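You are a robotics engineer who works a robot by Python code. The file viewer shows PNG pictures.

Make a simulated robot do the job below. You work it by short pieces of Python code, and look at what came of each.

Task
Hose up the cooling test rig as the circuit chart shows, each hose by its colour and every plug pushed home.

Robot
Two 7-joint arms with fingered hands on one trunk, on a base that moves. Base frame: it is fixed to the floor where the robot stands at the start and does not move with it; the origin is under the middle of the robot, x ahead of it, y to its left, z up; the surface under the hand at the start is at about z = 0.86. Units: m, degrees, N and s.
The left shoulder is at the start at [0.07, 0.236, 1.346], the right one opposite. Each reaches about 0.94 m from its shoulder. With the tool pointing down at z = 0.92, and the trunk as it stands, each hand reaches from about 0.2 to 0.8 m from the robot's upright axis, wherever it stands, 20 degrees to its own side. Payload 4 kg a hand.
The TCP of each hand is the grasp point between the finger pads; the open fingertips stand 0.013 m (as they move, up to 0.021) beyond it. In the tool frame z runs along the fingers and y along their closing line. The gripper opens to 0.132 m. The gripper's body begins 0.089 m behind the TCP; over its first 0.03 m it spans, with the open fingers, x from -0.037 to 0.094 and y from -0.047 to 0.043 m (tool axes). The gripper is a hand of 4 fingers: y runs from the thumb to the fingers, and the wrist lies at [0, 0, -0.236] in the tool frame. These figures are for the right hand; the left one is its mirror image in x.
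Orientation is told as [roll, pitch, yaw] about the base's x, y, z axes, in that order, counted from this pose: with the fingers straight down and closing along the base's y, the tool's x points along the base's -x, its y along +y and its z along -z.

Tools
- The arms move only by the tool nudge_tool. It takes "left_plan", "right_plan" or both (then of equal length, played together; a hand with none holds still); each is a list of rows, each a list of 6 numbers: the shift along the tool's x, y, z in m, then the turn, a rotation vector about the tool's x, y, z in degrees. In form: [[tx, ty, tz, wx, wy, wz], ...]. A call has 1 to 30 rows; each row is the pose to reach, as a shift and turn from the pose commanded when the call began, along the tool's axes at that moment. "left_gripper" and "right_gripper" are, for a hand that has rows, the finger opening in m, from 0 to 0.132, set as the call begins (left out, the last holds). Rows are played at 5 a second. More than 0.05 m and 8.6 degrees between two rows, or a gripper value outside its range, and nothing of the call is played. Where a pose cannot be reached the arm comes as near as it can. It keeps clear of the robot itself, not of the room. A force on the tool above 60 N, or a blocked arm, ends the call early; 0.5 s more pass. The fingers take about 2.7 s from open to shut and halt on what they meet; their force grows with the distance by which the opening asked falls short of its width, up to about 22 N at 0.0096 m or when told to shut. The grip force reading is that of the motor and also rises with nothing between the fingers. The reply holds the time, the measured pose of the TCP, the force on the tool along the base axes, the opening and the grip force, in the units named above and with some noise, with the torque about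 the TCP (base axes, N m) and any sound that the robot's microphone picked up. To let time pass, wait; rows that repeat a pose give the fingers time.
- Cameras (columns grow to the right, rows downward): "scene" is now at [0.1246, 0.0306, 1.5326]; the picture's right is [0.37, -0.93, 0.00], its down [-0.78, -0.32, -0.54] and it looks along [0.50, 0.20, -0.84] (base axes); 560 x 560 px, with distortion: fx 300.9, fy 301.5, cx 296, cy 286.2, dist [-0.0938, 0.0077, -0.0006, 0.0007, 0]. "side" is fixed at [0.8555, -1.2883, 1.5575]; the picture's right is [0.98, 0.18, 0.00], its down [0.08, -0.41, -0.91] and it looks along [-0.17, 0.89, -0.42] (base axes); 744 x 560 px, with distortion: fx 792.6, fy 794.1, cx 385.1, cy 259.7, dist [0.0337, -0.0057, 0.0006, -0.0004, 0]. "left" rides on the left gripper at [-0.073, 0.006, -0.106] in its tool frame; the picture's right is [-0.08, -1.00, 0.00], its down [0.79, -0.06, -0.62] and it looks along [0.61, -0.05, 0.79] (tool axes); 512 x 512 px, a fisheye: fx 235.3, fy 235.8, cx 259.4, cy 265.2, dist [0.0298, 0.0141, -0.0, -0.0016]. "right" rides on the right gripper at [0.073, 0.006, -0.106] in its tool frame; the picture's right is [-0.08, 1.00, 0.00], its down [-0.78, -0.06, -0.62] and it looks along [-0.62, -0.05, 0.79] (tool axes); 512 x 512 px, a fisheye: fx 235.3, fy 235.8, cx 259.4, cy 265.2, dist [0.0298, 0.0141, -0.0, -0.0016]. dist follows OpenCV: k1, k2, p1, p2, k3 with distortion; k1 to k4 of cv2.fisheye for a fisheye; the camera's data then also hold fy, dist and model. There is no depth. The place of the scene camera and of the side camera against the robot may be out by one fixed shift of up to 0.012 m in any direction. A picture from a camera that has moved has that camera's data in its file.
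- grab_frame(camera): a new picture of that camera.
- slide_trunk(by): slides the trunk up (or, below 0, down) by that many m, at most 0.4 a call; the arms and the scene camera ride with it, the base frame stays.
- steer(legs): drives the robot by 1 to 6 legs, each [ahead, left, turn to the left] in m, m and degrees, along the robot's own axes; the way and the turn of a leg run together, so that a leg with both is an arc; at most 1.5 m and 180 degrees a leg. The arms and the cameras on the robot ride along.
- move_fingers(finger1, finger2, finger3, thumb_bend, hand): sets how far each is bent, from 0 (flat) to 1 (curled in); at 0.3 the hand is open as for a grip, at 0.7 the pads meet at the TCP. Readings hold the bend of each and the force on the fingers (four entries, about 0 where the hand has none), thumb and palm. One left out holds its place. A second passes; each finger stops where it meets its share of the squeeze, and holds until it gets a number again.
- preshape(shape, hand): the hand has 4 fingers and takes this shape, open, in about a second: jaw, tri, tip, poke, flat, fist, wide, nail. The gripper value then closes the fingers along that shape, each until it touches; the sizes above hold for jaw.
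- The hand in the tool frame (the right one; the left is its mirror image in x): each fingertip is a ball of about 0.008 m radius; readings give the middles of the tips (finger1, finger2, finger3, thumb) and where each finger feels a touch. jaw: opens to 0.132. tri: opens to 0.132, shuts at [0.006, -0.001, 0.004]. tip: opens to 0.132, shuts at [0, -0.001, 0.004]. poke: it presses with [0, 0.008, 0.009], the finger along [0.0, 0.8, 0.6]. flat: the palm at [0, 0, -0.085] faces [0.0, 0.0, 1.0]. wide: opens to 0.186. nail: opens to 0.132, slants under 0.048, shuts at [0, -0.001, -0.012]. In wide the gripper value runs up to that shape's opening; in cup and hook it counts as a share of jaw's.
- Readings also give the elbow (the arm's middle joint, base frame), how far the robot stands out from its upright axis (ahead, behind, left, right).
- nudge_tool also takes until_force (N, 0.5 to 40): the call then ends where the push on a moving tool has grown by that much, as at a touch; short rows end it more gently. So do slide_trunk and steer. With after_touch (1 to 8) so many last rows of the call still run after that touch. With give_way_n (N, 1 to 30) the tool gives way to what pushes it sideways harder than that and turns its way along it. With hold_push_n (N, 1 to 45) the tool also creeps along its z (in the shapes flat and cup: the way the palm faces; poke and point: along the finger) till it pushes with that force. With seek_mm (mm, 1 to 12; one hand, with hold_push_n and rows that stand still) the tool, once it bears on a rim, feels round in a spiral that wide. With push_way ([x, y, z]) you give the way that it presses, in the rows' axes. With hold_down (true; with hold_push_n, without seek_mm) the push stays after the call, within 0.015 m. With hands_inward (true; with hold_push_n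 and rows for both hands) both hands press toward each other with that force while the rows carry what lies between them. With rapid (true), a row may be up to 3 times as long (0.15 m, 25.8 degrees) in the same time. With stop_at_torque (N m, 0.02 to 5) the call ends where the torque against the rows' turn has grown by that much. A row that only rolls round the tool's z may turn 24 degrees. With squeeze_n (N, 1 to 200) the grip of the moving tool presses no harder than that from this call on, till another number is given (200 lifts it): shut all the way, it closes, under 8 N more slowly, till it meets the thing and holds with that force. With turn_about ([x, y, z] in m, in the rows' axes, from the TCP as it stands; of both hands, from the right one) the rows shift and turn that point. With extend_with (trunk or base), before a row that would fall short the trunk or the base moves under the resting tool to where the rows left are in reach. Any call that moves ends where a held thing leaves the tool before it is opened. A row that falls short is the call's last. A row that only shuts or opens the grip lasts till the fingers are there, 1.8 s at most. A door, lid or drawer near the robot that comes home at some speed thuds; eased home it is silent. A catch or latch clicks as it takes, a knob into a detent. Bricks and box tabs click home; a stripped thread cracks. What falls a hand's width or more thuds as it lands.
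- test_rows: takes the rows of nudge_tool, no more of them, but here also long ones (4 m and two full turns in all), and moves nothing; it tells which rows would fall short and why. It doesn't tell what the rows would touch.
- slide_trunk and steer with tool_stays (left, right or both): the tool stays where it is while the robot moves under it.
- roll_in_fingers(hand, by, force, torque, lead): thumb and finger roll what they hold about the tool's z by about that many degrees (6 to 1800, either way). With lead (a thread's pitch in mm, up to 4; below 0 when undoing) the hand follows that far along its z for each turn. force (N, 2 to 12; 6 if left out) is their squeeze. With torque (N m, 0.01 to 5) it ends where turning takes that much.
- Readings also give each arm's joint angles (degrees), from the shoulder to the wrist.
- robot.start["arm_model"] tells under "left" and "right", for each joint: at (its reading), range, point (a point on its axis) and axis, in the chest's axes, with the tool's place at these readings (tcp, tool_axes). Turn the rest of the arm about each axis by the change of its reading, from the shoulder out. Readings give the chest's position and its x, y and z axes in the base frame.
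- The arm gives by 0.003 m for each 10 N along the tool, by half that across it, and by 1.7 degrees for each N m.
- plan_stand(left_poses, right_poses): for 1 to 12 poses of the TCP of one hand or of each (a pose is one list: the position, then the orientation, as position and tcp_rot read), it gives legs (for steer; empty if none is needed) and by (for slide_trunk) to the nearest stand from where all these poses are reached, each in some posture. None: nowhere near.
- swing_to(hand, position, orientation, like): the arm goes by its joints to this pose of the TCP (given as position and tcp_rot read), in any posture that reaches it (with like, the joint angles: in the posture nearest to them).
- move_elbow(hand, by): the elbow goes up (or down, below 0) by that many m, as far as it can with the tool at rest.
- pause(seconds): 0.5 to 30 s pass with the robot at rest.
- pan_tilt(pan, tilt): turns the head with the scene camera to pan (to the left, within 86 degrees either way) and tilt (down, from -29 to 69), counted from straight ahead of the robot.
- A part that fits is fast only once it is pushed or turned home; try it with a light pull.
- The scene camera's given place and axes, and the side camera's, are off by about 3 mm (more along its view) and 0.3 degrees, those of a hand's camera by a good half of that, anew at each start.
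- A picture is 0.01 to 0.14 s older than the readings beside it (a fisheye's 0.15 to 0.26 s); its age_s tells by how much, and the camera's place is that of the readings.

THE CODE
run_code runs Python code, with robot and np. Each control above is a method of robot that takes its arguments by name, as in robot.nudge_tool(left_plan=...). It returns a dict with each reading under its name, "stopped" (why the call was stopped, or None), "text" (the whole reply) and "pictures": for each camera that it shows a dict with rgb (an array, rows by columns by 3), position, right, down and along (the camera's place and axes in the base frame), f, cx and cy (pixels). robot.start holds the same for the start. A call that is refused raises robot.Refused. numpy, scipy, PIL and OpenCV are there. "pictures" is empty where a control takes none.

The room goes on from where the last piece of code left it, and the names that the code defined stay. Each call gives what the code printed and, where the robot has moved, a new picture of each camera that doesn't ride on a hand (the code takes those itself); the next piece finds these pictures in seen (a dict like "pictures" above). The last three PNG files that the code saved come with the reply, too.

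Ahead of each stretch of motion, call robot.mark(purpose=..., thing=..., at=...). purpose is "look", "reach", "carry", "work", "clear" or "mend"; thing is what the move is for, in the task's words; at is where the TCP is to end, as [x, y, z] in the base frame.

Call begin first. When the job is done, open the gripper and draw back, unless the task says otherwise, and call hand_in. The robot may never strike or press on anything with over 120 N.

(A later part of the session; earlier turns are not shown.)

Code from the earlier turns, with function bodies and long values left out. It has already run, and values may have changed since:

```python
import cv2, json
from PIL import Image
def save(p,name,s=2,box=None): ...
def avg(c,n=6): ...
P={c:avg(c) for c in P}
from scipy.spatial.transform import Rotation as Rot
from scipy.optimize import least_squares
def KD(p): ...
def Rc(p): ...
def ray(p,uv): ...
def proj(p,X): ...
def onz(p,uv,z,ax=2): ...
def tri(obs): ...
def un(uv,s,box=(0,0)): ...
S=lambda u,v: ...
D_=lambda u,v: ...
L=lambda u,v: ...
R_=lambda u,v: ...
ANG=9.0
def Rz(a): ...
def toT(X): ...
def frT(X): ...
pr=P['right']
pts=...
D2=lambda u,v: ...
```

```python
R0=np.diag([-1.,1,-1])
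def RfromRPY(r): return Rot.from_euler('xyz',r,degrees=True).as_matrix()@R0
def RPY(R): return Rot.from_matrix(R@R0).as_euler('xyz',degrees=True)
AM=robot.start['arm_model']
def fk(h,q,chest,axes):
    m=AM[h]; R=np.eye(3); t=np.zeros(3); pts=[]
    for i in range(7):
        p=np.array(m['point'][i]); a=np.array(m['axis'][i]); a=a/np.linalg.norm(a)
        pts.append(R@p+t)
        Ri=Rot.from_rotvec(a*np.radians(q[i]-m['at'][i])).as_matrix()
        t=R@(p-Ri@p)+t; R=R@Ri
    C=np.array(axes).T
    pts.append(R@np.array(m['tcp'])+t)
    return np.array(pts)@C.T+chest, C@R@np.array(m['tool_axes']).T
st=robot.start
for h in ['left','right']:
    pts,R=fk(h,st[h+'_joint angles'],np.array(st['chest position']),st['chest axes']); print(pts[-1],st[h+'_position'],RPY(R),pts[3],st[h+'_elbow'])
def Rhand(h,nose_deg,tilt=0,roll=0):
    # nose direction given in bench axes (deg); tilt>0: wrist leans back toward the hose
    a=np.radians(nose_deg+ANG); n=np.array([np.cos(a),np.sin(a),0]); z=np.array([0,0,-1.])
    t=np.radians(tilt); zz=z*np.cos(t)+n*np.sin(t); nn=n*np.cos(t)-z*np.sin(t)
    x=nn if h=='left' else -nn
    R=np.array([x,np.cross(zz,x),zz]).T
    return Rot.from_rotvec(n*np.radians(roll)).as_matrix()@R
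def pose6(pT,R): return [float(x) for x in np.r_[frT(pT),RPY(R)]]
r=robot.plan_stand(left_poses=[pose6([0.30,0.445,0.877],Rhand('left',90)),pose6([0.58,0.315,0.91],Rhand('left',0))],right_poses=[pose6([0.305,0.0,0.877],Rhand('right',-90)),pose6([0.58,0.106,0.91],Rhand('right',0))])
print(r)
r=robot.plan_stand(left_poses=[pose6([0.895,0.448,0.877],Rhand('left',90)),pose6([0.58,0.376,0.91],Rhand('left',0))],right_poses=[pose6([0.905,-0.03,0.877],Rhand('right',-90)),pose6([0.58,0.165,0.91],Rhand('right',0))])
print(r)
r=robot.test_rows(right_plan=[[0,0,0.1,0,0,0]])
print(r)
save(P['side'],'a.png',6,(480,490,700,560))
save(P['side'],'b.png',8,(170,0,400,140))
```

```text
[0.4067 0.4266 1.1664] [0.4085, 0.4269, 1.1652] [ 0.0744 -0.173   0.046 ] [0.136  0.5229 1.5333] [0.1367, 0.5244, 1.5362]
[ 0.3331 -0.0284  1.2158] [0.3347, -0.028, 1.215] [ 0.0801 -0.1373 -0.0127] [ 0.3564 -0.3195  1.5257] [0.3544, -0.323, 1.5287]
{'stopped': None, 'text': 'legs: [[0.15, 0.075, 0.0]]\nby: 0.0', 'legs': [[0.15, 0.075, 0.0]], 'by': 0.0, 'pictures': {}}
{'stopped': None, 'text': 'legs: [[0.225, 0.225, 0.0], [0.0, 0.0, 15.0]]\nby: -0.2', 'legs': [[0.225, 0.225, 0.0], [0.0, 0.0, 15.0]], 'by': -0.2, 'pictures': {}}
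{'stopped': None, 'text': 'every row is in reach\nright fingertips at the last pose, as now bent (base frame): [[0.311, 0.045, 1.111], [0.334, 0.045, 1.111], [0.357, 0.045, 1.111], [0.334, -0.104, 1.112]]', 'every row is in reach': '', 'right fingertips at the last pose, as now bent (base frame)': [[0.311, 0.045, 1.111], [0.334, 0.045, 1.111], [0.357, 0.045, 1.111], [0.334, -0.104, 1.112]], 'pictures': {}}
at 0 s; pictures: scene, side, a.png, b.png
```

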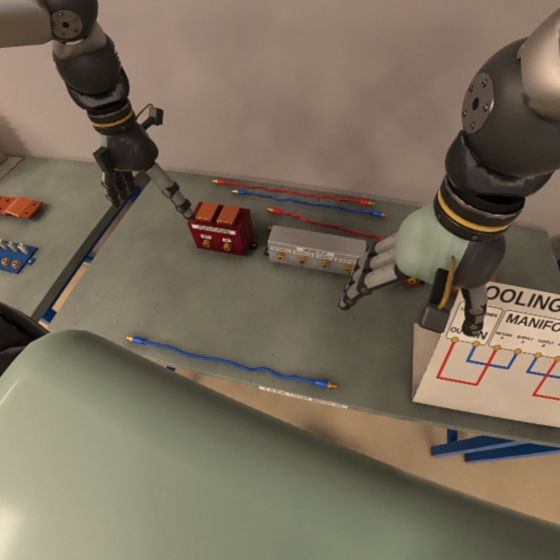

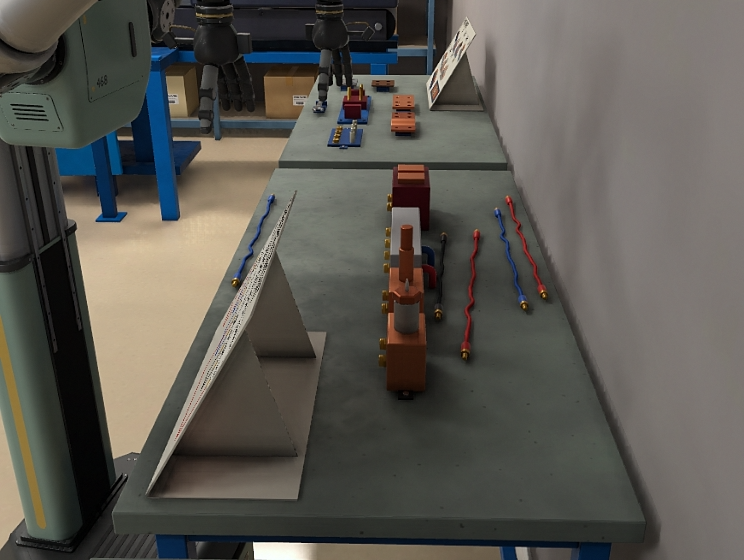

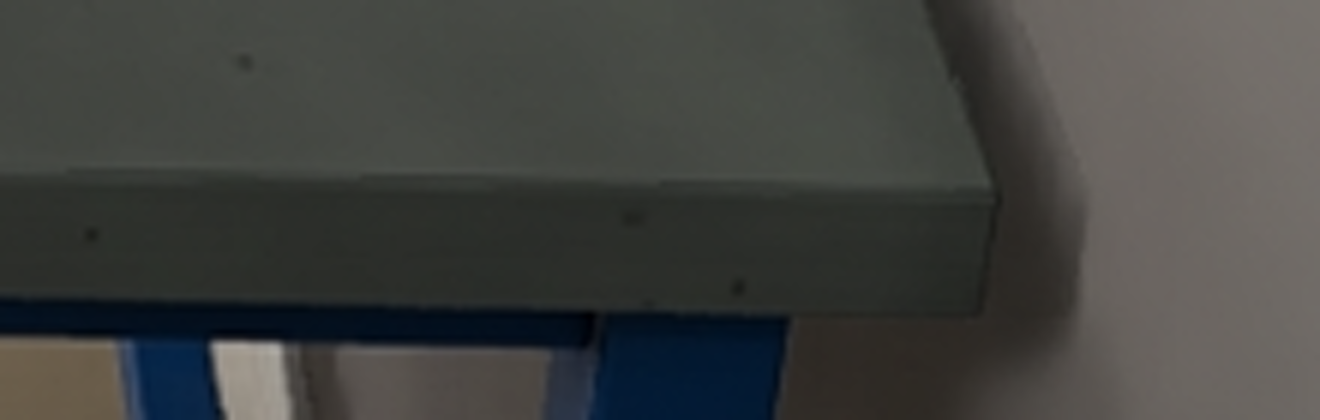

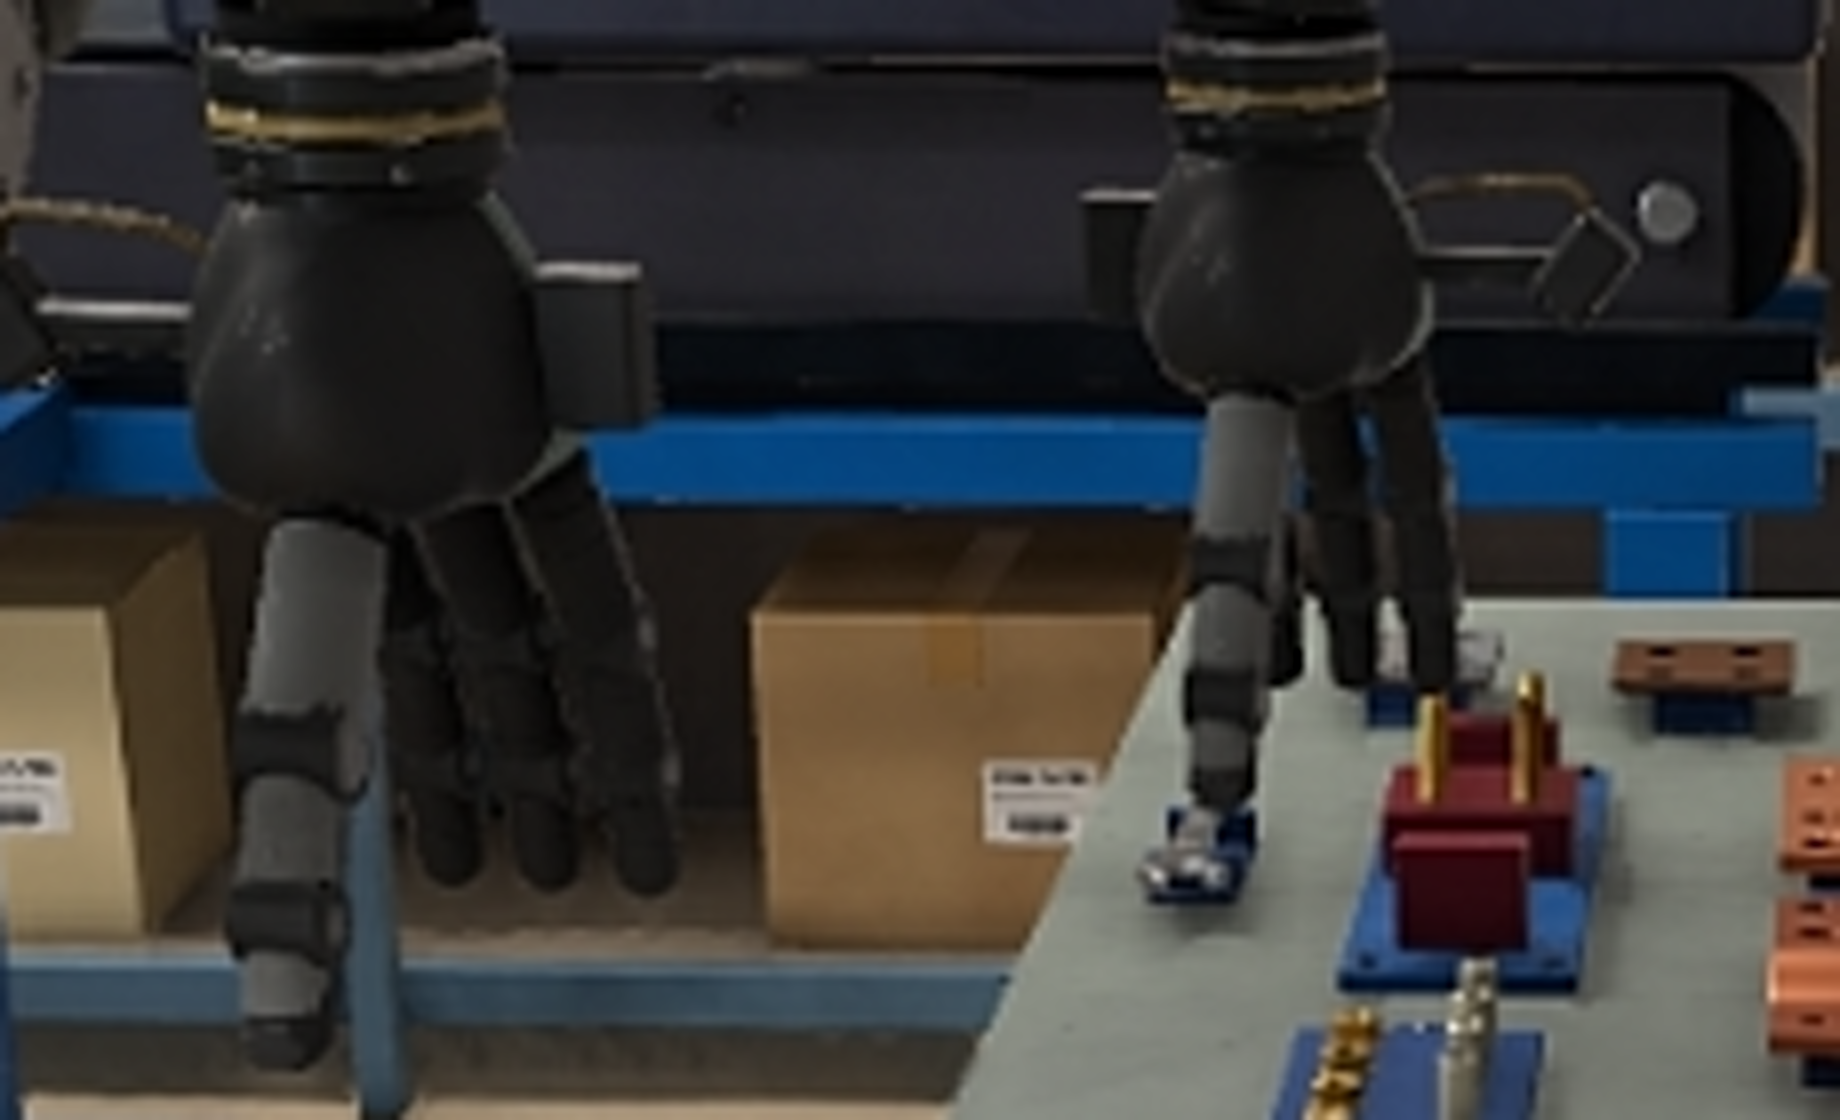

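```python
print('wall',toT(onz(P['side'],un((292,370),6,(480,490)),0.0)),toT(onz(P['side'],un((333,370),6,(480,490)),0.08)))
def ik(h,p,R,chest,axes,q0,elb=None,w=0.02):
    rg=np.array(AM[h]['range'])
    def f(q):
        pts,Rr=fk(h,q,chest,axes)
        e=[(pts[-1]-p)*100,Rot.from_matrix(Rr@R.T).as_rotvec()*30,(q-q0)*w*0.01]
        if elb is not None: e.append([(pts[3][2]-elb)*1.0])
        return np.concatenate(e)
    s=least_squares(f,np.clip(q0,rg[:,0]+2.1,rg[:,1]-2.1),bounds=(rg[:,0]+2,rg[:,1]-2))
    pts,Rr=fk(h,s.x,chest,axes)
    return s.x,np.linalg.norm(pts[-1]-p),np.degrees(Rot.from_matrix(Rr@R.T).magnitude()),pts
def standT(u,v,hd,dz): return frT([u,v,1.344+dz]),Rz(ANG+hd).T
def show(h,pT,R,stand,q0=None,elb=None):
    if q0 is None: q0=np.array([40,60,-40 if h=='right' else 40,80,-40,40,60.])
    best=None
    rs=np.random.RandomState(0); rg=np.array(AM[h]['range'])
    for k in range(5):
        qq=q0 if k==0 else np.clip(q0+rs.randn(7)*35,rg[:,0],rg[:,1])
        o=ik(h,frT(pT),R,*stand,qq,elb)
        if best is None or o[1]+o[2]*.002<best[1]+best[2]*.002-1e-4: best=o
        if best[1]<1e-3: break
    print(h,pT,np.round(best[0]),'err',round(best[1],4),round(best[2],1),'elbowT',toT(best[3][3]))
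    return best[0]
for stand in [(0.03,0.21,0,0),(0.03,0.21,0,-0.1),(0.08,0.21,0,-0.05)]:
    print(stand); s=standT(*stand)
    show('left',[0.30,0.445,0.877],Rhand('left',90,12),s);show('left',[0.58,0.315,0.91],Rhand('left',0,12),s)
    show('right',[0.305,0,0.877],Rhand('right',-90,12),s);show('right',[0.58,0.106,0.91],Rhand('right',0,12),s)
for stand in [(0.22,0.21,0,-0.2),(0.22,0.21,0,-0.1)]:
    print(stand); s=standT(*stand)
    show('left',[0.895,0.448,0.877],Rhand('left',90,12),s);show('left',[0.58,0.376,0.91],Rhand('left',0,12),s)
    show('right',[0.905,-0.03,0.877],Rhand('right',-90,12),s);show('right',[0.58,0.165,0.91],Rhand('right',0,12),s)
```

```text
wall [ 0.9715  0.1755 -0.    ] [0.9715 0.0948 0.08  ]
(0.03, 0.21, 0, 0)
left [0.3, 0.445, 0.877] [  68.   52. -106.  133.  -82.  -32.  170.] err 0.0232 5.8 elbowT [0.3153 0.6977 1.2489]
left [0.58, 0.315, 0.91] [ 69.  27. -83.  92. -82. -29.  61.] err 0.0 0.0 elbowT [0.4011 0.5725 1.2343]
right [0.305, 0, 0.877] [ -21.   23.  -24.  136.   -0. -113.   31.] err 0.0032 0.7 elbowT [ 0.0083 -0.1478  1.0289]
right [0.58, 0.106, 0.91] [ 70.  26. -83.  92. -82. -29.  62.] err 0.0 0.0 elbowT [ 0.4031 -0.1522  1.2348]
(0.03, 0.21, 0, -0.1)
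left [0.3, 0.445, 0.877] [  93.   57. -112.  142.  -82.  -11.  170.] err 0.0417 9.1 elbowT [0.311  0.7186 1.2448]
left [0.58, 0.315, 0.91] [ 90.  28. -94. 101. -82. -12.  72.] err 0.0 0.0 elbowT [0.4184 0.5778 1.2415]
right [0.305, 0, 0.877] [  90.   54. -108.  141.  -82.  -10.  170.] err 0.0477 11.2 elbowT [ 0.3226 -0.2927  1.2361]
right [0.58, 0.106, 0.91] [ 90.  27. -95. 100. -82. -12.  73.] err 0.0 0.0 elbowT [ 0.42   -0.1573  1.2419]
(0.08, 0.21, 0, -0.05)
left [0.3, 0.445, 0.877] [  72.   59. -106.  142.  -82.  -28.  170.] err 0.0466 9.1 elbowT [0.3382 0.7262 1.224 ]
left [0.58, 0.315, 0.91] [ 82.  30. -94. 109. -82. -21.  78.] err 0.0 0.0 elbowT [0.4604 0.5888 1.25  ]
right [0.305, 0, 0.877] [ -26.   27.  -27.  142.   -0. -113.   36.] err 0.0409 1.0 elbowT [ 0.0353 -0.1696  0.9957]
right [0.58, 0.106, 0.91] [ 82.  29. -94. 108. -82. -20.  78.] err 0.0 0.0 elbowT [ 0.4625 -0.1681  1.2505]
(0.22, 0.21, 0, -0.2)
left [0.895, 0.448, 0.877] [ 106.   10. -127.   50.  -82.   24.  126.] err 0.0 0.0 elbowT [0.6251 0.4769 1.2214]
left [0.58, 0.376, 0.91] [-64. 139.  79. 142. -81.   8. 101.] err 0.0186 2.8 elbowT [0.5435 0.6466 1.2647]
right [0.905, -0.03, 0.877] [ 105.    6. -129.   44.  -82.   27.  123.] err 0.0 0.0 elbowT [ 0.6278 -0.0425  1.2136]
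right [0.58, 0.165, 0.91] [112.  17. -94. 136. -82.   6. 119.] err 0.0 0.0 elbowT [ 0.6028 -0.0983  1.2725]
(0.22, 0.21, 0, -0.1)
left [0.895, 0.448, 0.877] [  91.   10. -113.   41.  -82.    8.  121.] err 0.0 0.0 elbowT [0.6336 0.4772 1.2397]
left [0.58, 0.376, 0.91] [  97.   40. -104.  142.  -82.  -16.  101.] err 0.0066 0.8 elbowT [0.5703 0.6447 1.2706]
right [0.905, -0.03, 0.877] [  90.    6. -115.   33.  -82.   10.  117.] err 0.0 0.0 elbowT [ 0.6348 -0.0377  1.2327]
right [0.58, 0.165, 0.91] [  98.   14. -103.  133.  -82.  -12.  118.] err 0.0 0.0 elbowT [ 0.6282 -0.0826  1.2861]
at 0 s; pictures: none, as the robot has not moved
```

```python
robot.mark(purpose="reach",thing="blue hose at the front of the bench",at=[float(x) for x in frT([0.305,0.0,0.877])])
r=robot.preshape(shape='tip',hand='right')
r=robot.preshape(shape='tip',hand='left')
print(r['text'])
LAST=r
pr=avg('right',2);pl=avg('left',2)
save(pr,'a.png');save(avg('scene',2),'b.png');save(avg('side',2),'c.png',6,(170,0,400,140))
```

```text
time_s: 1.8
left_position: [0.4083, 0.4264, 1.1651]
left_tcp_rot: [-0.1, 0.1, -0.1]
left_wrist_force: [0.2, -0.1, -0.4]
left_moment: [0.03, 0.02, 0.0]
left_grip_width: 0.1319
left_gripper_force: 0.1
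left_shape: tip
left_bend: [0.06, 0.3, 0.06, 0.25]
left_finger forces: [0.0, 0.0, 0.0, 0.0, 0.0, 0.0]
left_fingertips: [[-0.0233, 0.0977, -0.0098], [0.0002, 0.0736, 0.0047], [0.0224, 0.0976, -0.0082], [-0.0001, -0.0755, 0.0035]]
left_joint angles: [-10.3, 123.5, 12.2, 120.0, -72.0, 28.0, -138.7]
left_elbow: [0.1367, 0.5244, 1.5362]
right_position: [0.3345, -0.0285, 1.2154]
right_tcp_rot: [-0.1, 0.1, 0.0]
right_wrist_force: [0.5, -0.6, -0.1]
right_moment: [0.0, 0.0, -0.02]
right_grip_width: 0.1318
right_gripper_force: 0.0
right_shape: tip
right_bend: [0.01, 0.3, 0.01, 0.3]
right_finger forces: [0.0, 0.0, 0.0, 0.0, 0.0, 0.0]
right_fingertips: [[0.0231, 0.1023, -0.0122], [0.0003, 0.0742, 0.0047], [-0.0234, 0.1022, -0.0116], [0.0002, -0.0762, 0.004]]
right_joint angles: [121.8, 19.3, -83.6, 127.7, -83.7, 33.9, 112.1]
right_elbow: [0.3544, -0.323, 1.5287]
trunk travel left (down, up): [-0.825, 0.115]
robot x, y, heading: [0.0007, 0.001, -0.1]
stands out: [0.509, 0.288, 0.608, 0.387]
chest position: [0.0045, 0.0031, 1.3443]
chest axes: [[1.0, 0.0, -0.0027], [0.0, 1.0, -0.0014], [0.0027, 0.0014, 1.0]]
head pan, tilt: [22.0, 57.3]
at 2 s; pictures: scene, side, a.png, b.png, c.png
```

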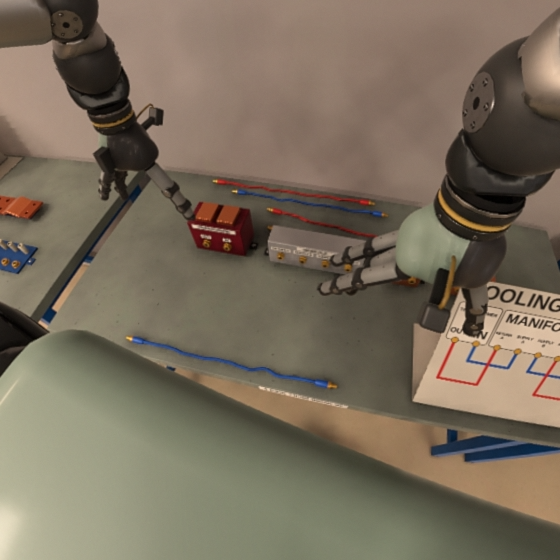

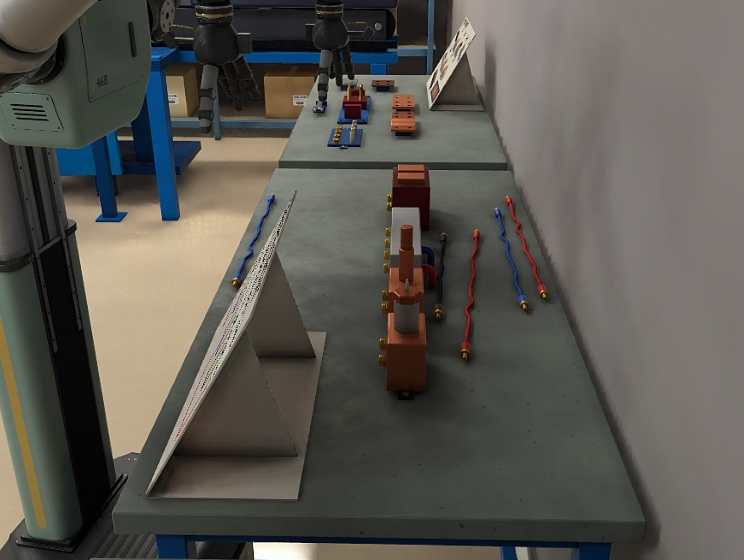

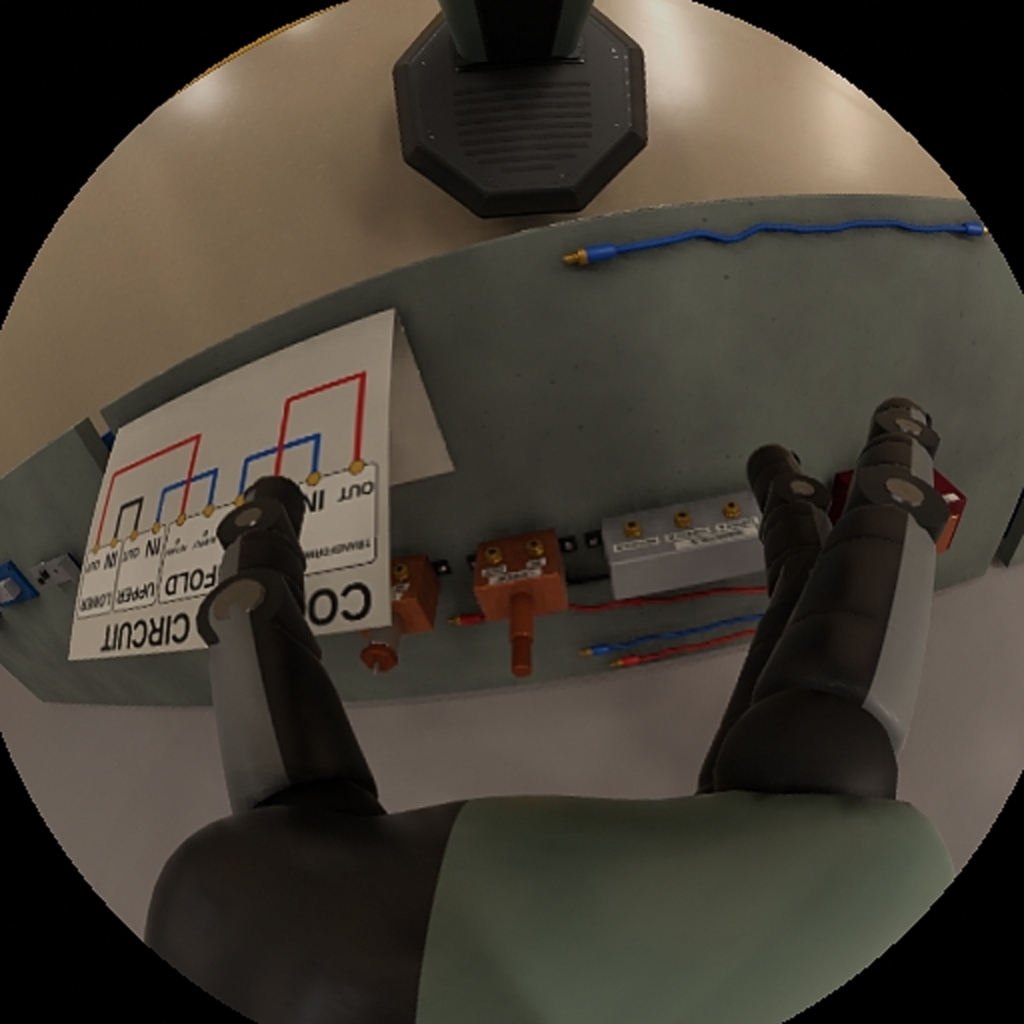

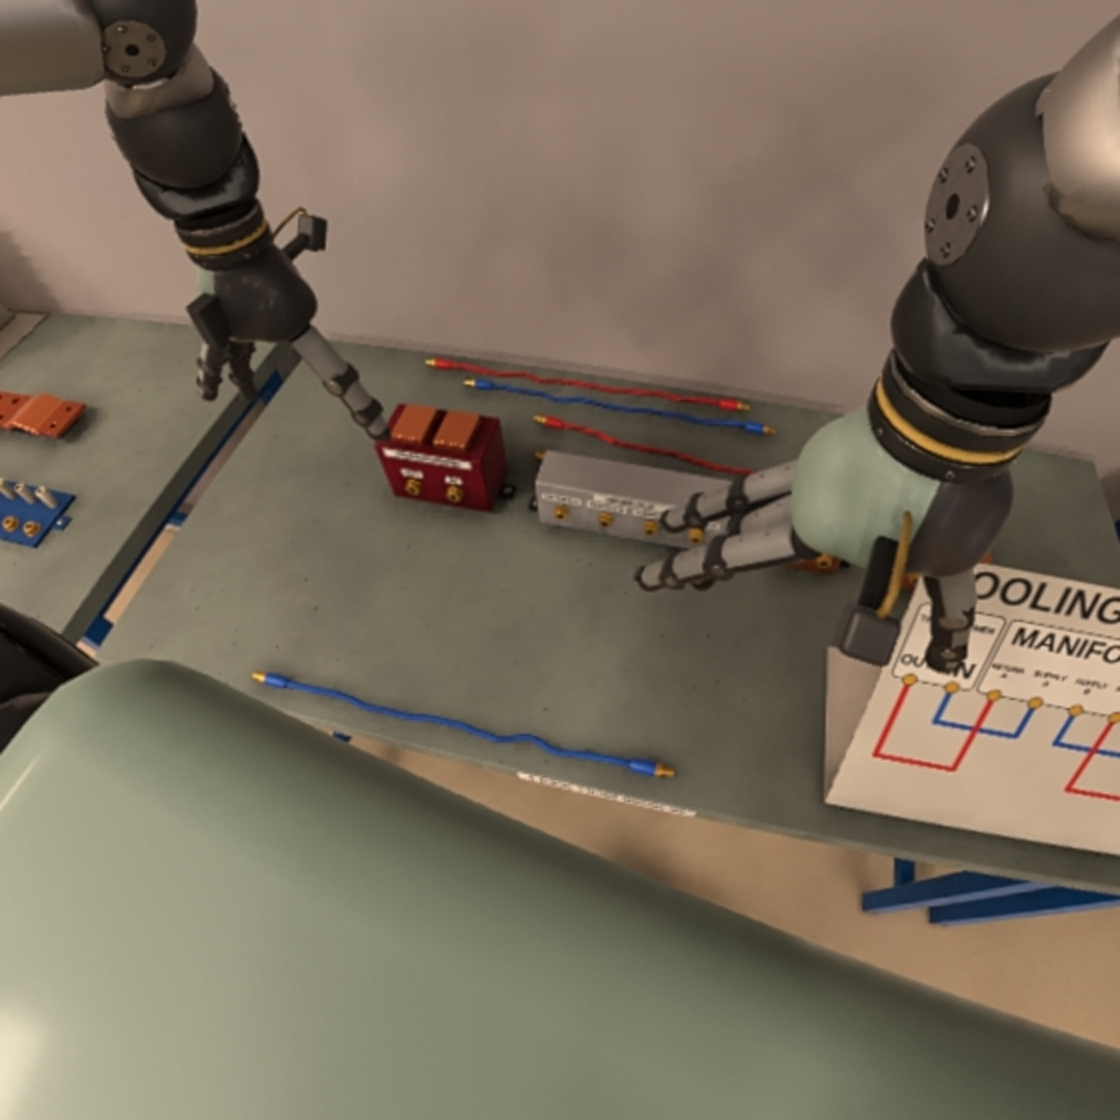

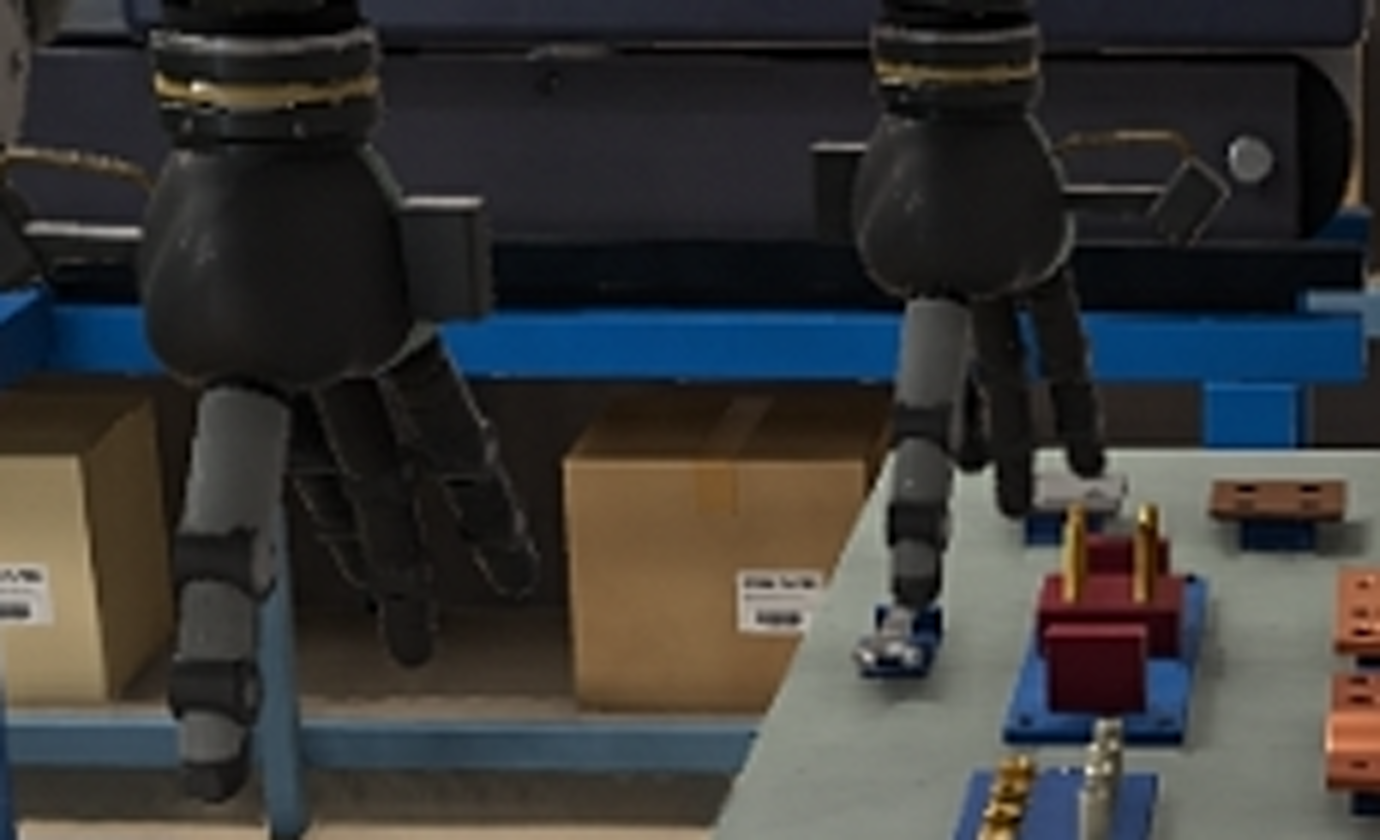

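```python
qA=np.array([60,35,-80,100,-75,-30,100.])
def tryA(h,pT,R,s,q0=qA):
    q,e,a,pts=ik(h,frT(pT),R,*s,q0)
    return q,e+a*0.002,pts
for tilt in [0,8]:
  for u in [-0.08,-0.04,0.0]:
    for dz in [0,0.1]:
        s=standT(u,0.21,0,dz); out=[]
        for h,pT,nd in [('left',[0.30,0.445,0.877],90),('left',[0.30,0.445,0.96],90),('left',[0.58,0.315,0.91],0),('right',[0.305,0,0.877],-90),('right',[0.305,0,0.96],-90),('right',[0.58,0.106,0.91],0)]:
            q,e,pts=tryA(h,pT,Rhand(h,nd,tilt),s); out.append((round(e,3),int(q[3]),int(q[6])))
        print(tilt,u,dz,out)
```

```text
0 -0.08 0 [(np.float64(0.0), 118, 153), (np.float64(0.0), 128, 163), (np.float64(0.0), 37, 35), (np.float64(0.0), 117, 158), (np.float64(0.0), 127, 167), (np.float64(0.0), 36, 36)]
0 -0.08 0.1 [(np.float64(0.0), 104, 137), (np.float64(0.0), 116, 150), (np.float64(0.0), 30, 57), (np.float64(0.0), 103, 140), (np.float64(0.0), 115, 155), (np.float64(0.0), 30, 57)]
0 -0.04 0 [(np.float64(0.0), 125, 158), (np.float64(0.0), 136, 168), (np.float64(0.0), 55, 41), (np.float64(0.0), 124, 163), (np.float64(0.009), 133, 169), (np.float64(0.0), 54, 42)]
0 -0.04 0.1 [(np.float64(0.0), 111, 140), (np.float64(0.0), 123, 155), (np.float64(0.0), 41, 37), (np.float64(0.0), 109, 144), (np.float64(0.0), 122, 160), (np.float64(0.0), 40, 37)]
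0 0.0 0 [(np.float64(0.0), 132, 162), (np.float64(0.009), 141, 169), (np.float64(0.0), 69, 50), (np.float64(0.0), 131, 168), (np.float64(0.021), 140, 169), (np.float64(0.0), 69, 51)]
0 0.0 0.1 [(np.float64(0.0), 116, 142), (np.float64(0.0), 129, 159), (np.float64(0.0), 57, 42), (np.float64(0.0), 115, 147), (np.float64(0.0), 128, 165), (np.float64(0.0), 57, 43)]
8 -0.08 0 [(np.float64(0.0), 118, 165), (np.float64(0.007), 127, 169), (np.float64(0.0), 55, 41), (np.float64(0.0), 116, 169), (np.float64(0.016), 124, 169), (np.float64(0.0), 55, 41)]
8 -0.08 0.1 [(np.float64(0.0), 102, 147), (np.float64(0.0), 115, 162), (np.float64(0.0), 41, 37), (np.float64(0.0), 100, 151), (np.float64(0.0), 114, 166), (np.float64(0.0), 41, 37)]
8 -0.04 0 [(np.float64(0.003), 125, 169), (np.float64(0.021), 133, 169), (np.float64(0.0), 69, 48), (np.float64(0.012), 122, 169), (np.float64(0.031), 130, 169), (np.float64(0.0), 68, 48)]
8 -0.04 0.1 [(np.float64(0.0), 108, 152), (np.float64(0.0), 122, 168), (np.float64(0.0), 57, 42), (np.float64(0.0), 107, 157), (np.float64(0.007), 120, 169), (np.float64(0.0), 57, 42)]
8 0.0 0 [(np.float64(0.014), 130, 169), (np.float64(0.034), 139, 169), (np.float64(0.0), 80, 55), (np.float64(0.024), 128, 169), (np.float64(0.045), 136, 169), (np.float64(0.0), 80, 55)]
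8 0.0 0.1 [(np.float64(0.0), 114, 157), (np.float64(0.009), 128, 169), (np.float64(0.0), 70, 47), (np.float64(0.0), 113, 163), (np.float64(0.019), 125, 169), (np.float64(0.0), 69, 47)]
at 2 s; pictures: none, as the robot has not moved
```

```python
def upd(r):
    global LAST
    LAST=r; return r
def drive(u,v,hd=0,**kw):
    x,y,a=LAST['robot x, y, heading']; tgt=frT([u,v,0])[:2]; da=ANG+hd-a
    d=(Rz(-a-da/2)@np.r_[tgt-[x,y],0])[:2]/np.sinc(np.radians(da)/2/np.pi)
    r=upd(robot.steer(legs=[[float(d[0]),float(d[1]),float(da)]],**kw))
    x,y,a=r['robot x, y, heading']; print('base T',toT([x,y,0]),a-ANG,r['stopped']); return r
robot.mark(purpose="reach",thing="blue hose at the front of the bench",at=[float(x) for x in frT([0.305,0.0,0.877])])
drive(-0.03,0.21)
upd(robot.pan_tilt(pan=0,tilt=55))
print(LAST['text'])
P1={c:avg(c,4) for c in ['scene','side','left','right']}
save(P1['scene'],'a.png');save(P1['left'],'b.png');save(P1['right'],'c.png')
```

```text
base T [-0.0314  0.2053  0.    ] 0.09999999999999964 None
time_s: 5.3
left_position: [0.2695, 0.6854, 1.1648]
left_tcp_rot: [-0.1, 0.1, 9.1]
left_wrist_force: [0.2, -0.4, -0.5]
left_moment: [0.0, 0.0, 0.0]
left_grip_width: 0.1319
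left_gripper_force: 0.1
left_shape: tip
left_bend: [0.01, 0.3, 0.01, 0.3]
left_finger forces: [0.1, 0.0, 0.0, 0.0, 0.0, 0.1]
left_fingertips: [[-0.0231, 0.1021, -0.0112], [0.0002, 0.0736, 0.0047], [0.0231, 0.1029, -0.0125], [-0.0005, -0.0764, 0.0043]]
left_joint angles: [-10.3, 123.5, 12.2, 119.9, -72.0, 28.0, -138.9]
left_elbow: [-0.0177, 0.7383, 1.5339]
right_position: [0.2694, 0.2259, 1.2162]
right_tcp_rot: [0.0, 0.1, 9.1]
right_wrist_force: [0.1, 0.5, 0.2]
right_moment: [0.0, -0.01, 0.02]
right_grip_width: 0.1318
right_gripper_force: 0.1
right_shape: tip
right_bend: [0.01, 0.3, 0.01, 0.3]
right_finger forces: [0.0, 0.0, 0.0, 0.0, 0.0, 0.0]
right_fingertips: [[0.0231, 0.1023, -0.0122], [0.0003, 0.0742, 0.0047], [-0.0234, 0.1022, -0.0116], [0.0002, -0.0762, 0.004]]
right_joint angles: [121.8, 19.1, -83.5, 127.6, -83.6, 33.9, 112.2]
right_elbow: [0.3356, -0.061, 1.528]
trunk travel left (down, up): [-0.825, 0.115]
robot x, y, heading: [-0.063, 0.1978, 9.0]
stands out: [0.509, 0.288, 0.609, 0.385]
chest position: [-0.0616, 0.2023, 1.3451]
chest axes: [[0.9874, 0.1585, -0.0026], [-0.1585, 0.9874, -0.0015], [0.0024, 0.0019, 1.0]]
head pan, tilt: [0.0, 55.0]
at 5 s; pictures: scene, side, a.png, b.png, c.png
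```

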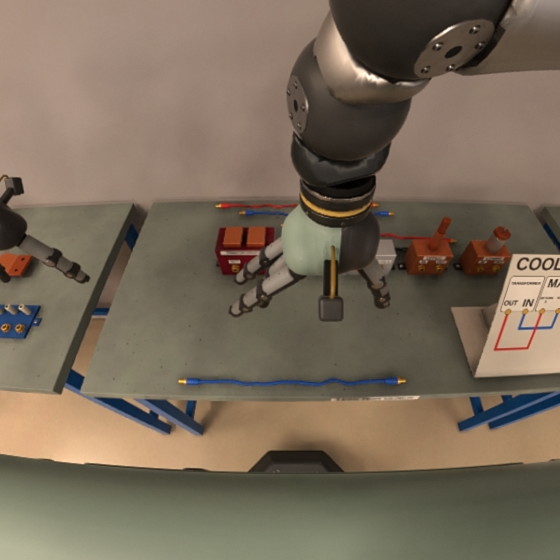

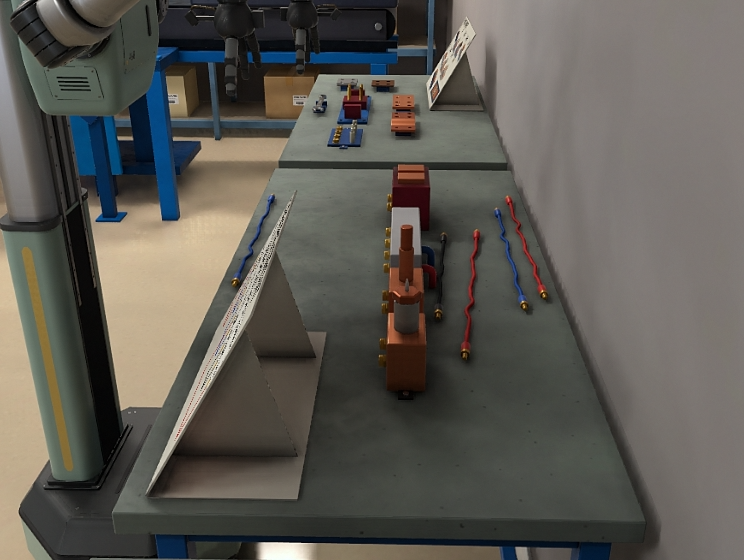

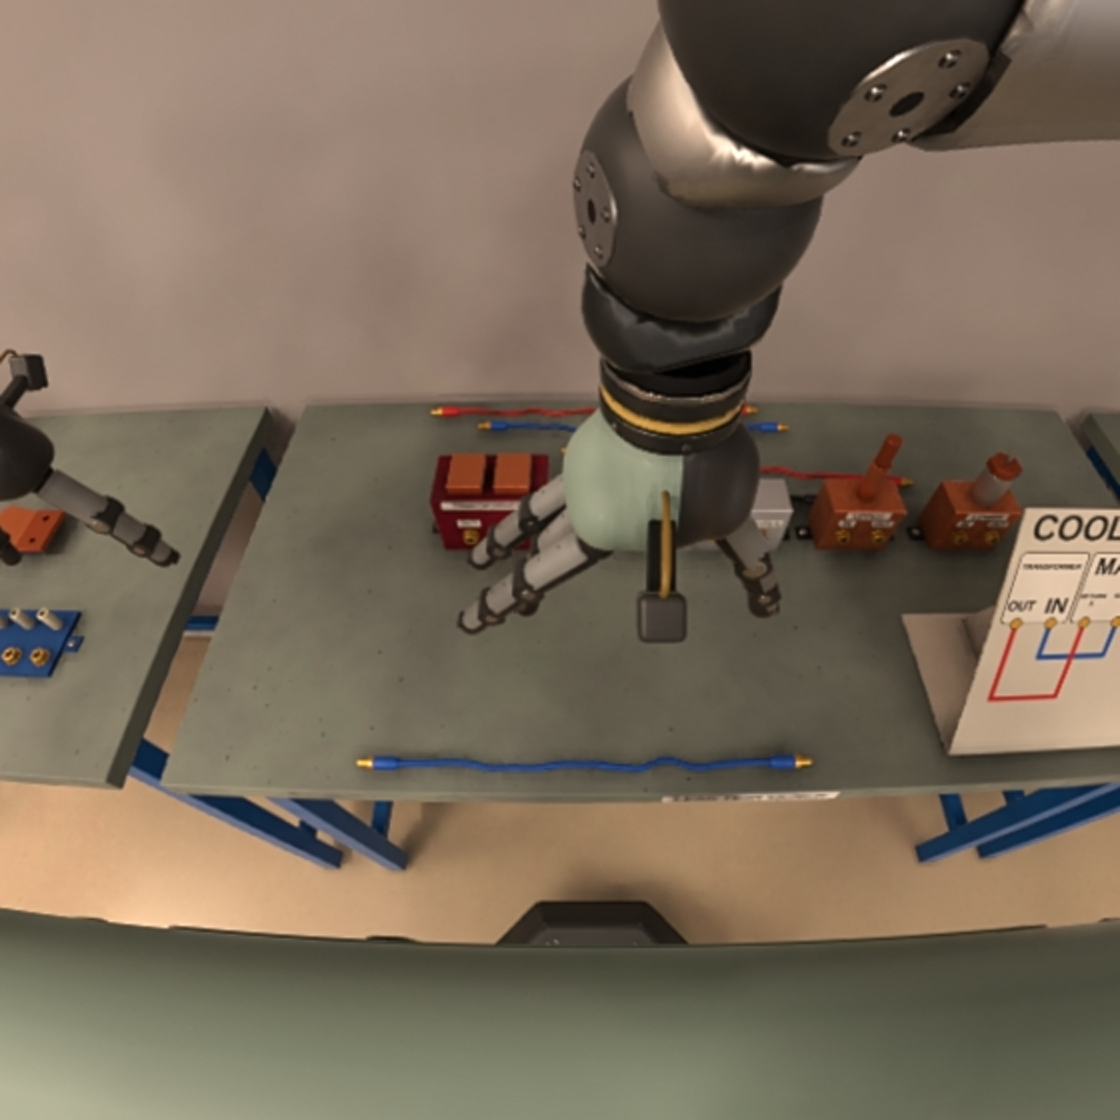

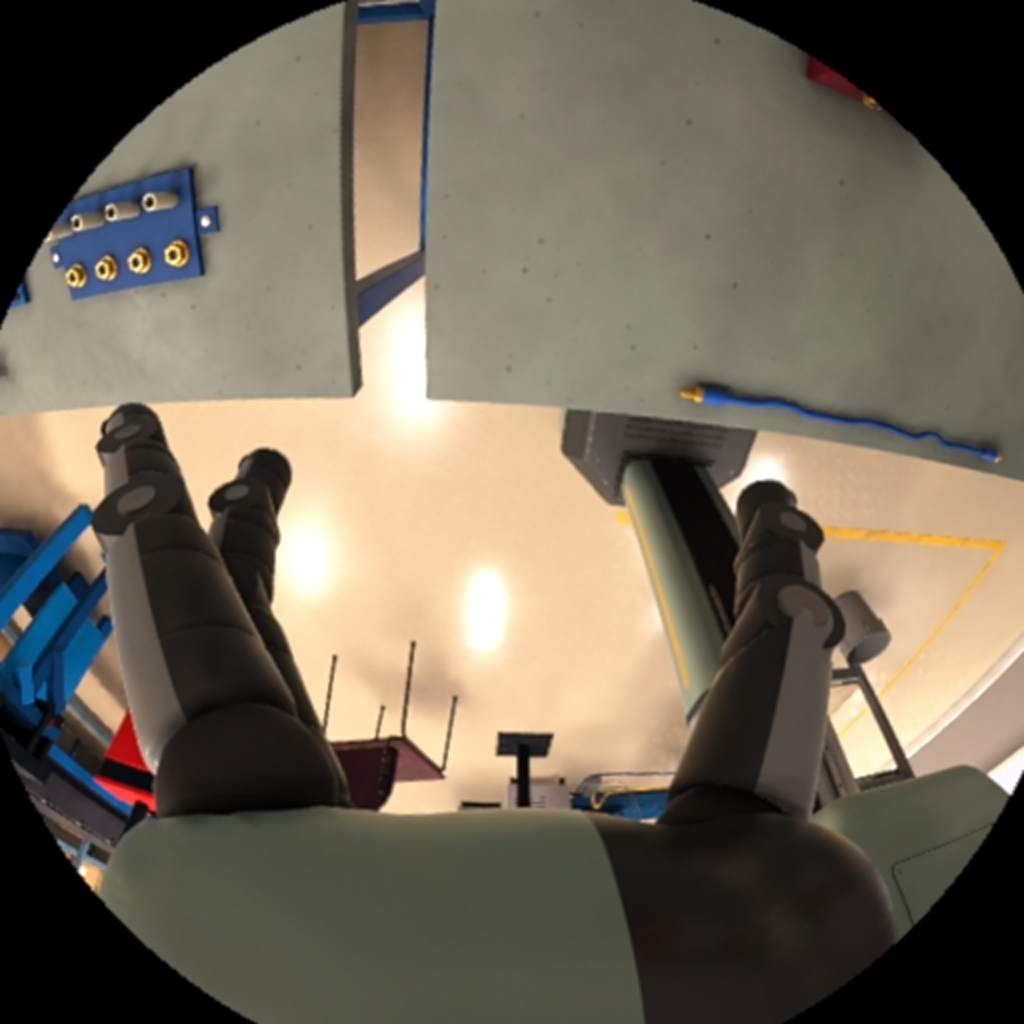

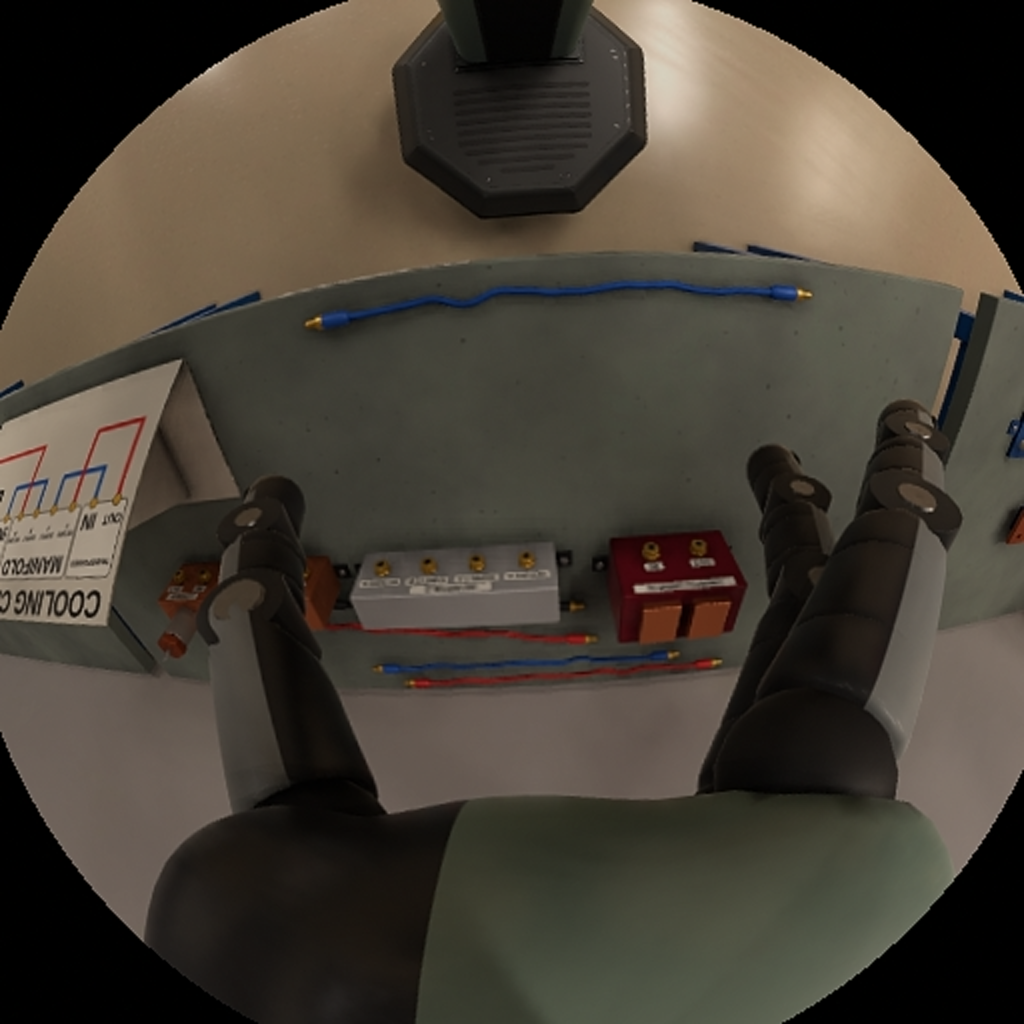

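```python
def rect(p,o,ex,ey,w,h,res):
    # orthographic resample of plane (bench axes): origin o, axes ex (right), ey (down)
    xs=np.arange(0,w,res);ys=np.arange(0,h,res);X,Y=np.meshgrid(xs,ys)
    Q=np.array(o)+X.reshape(-1,1)*np.array(ex)+Y.reshape(-1,1)*np.array(ey)
    uv=proj(p,Q@Rz(ANG).T).reshape(len(ys),len(xs),2).astype(np.float32)
    return cv2.remap(p['rgb'],uv[...,0],uv[...,1],cv2.INTER_CUBIC)
sc=avg('scene',12)
a=rect(sc,[0.278,0.17,0.875],[0,-1,0],[0,0,-1],0.26,0.06,0.0002)
b=rect(P['scene'],[0.278,0.17,0.875],[0,-1,0],[0,0,-1],0.26,0.06,0.0002)
c=rect(P1['right'],[0.613,0.43,0.975],[0,-1,0],[0,0,-1],0.52,0.12,0.0004)
Image.fromarray(np.vstack([a[:,:1300],b[:,:1300],c[:,:1300]])).save('a.png')
def top(p,u,v,z=0.868,half=0.05,res=0.00025):
    return rect(p,[u+half,v+half,z],[0,-1,0],[-1,0,0],2*half,2*half,res)
Image.fromarray(np.vstack([np.hstack([top(p,0.30,0.45),top(p,0.30,0.0)]) for p in [P1['right'],P1['left'],sc]])).save('b.png')
```

```text
at 5 s; pictures: a.png, b.png
```

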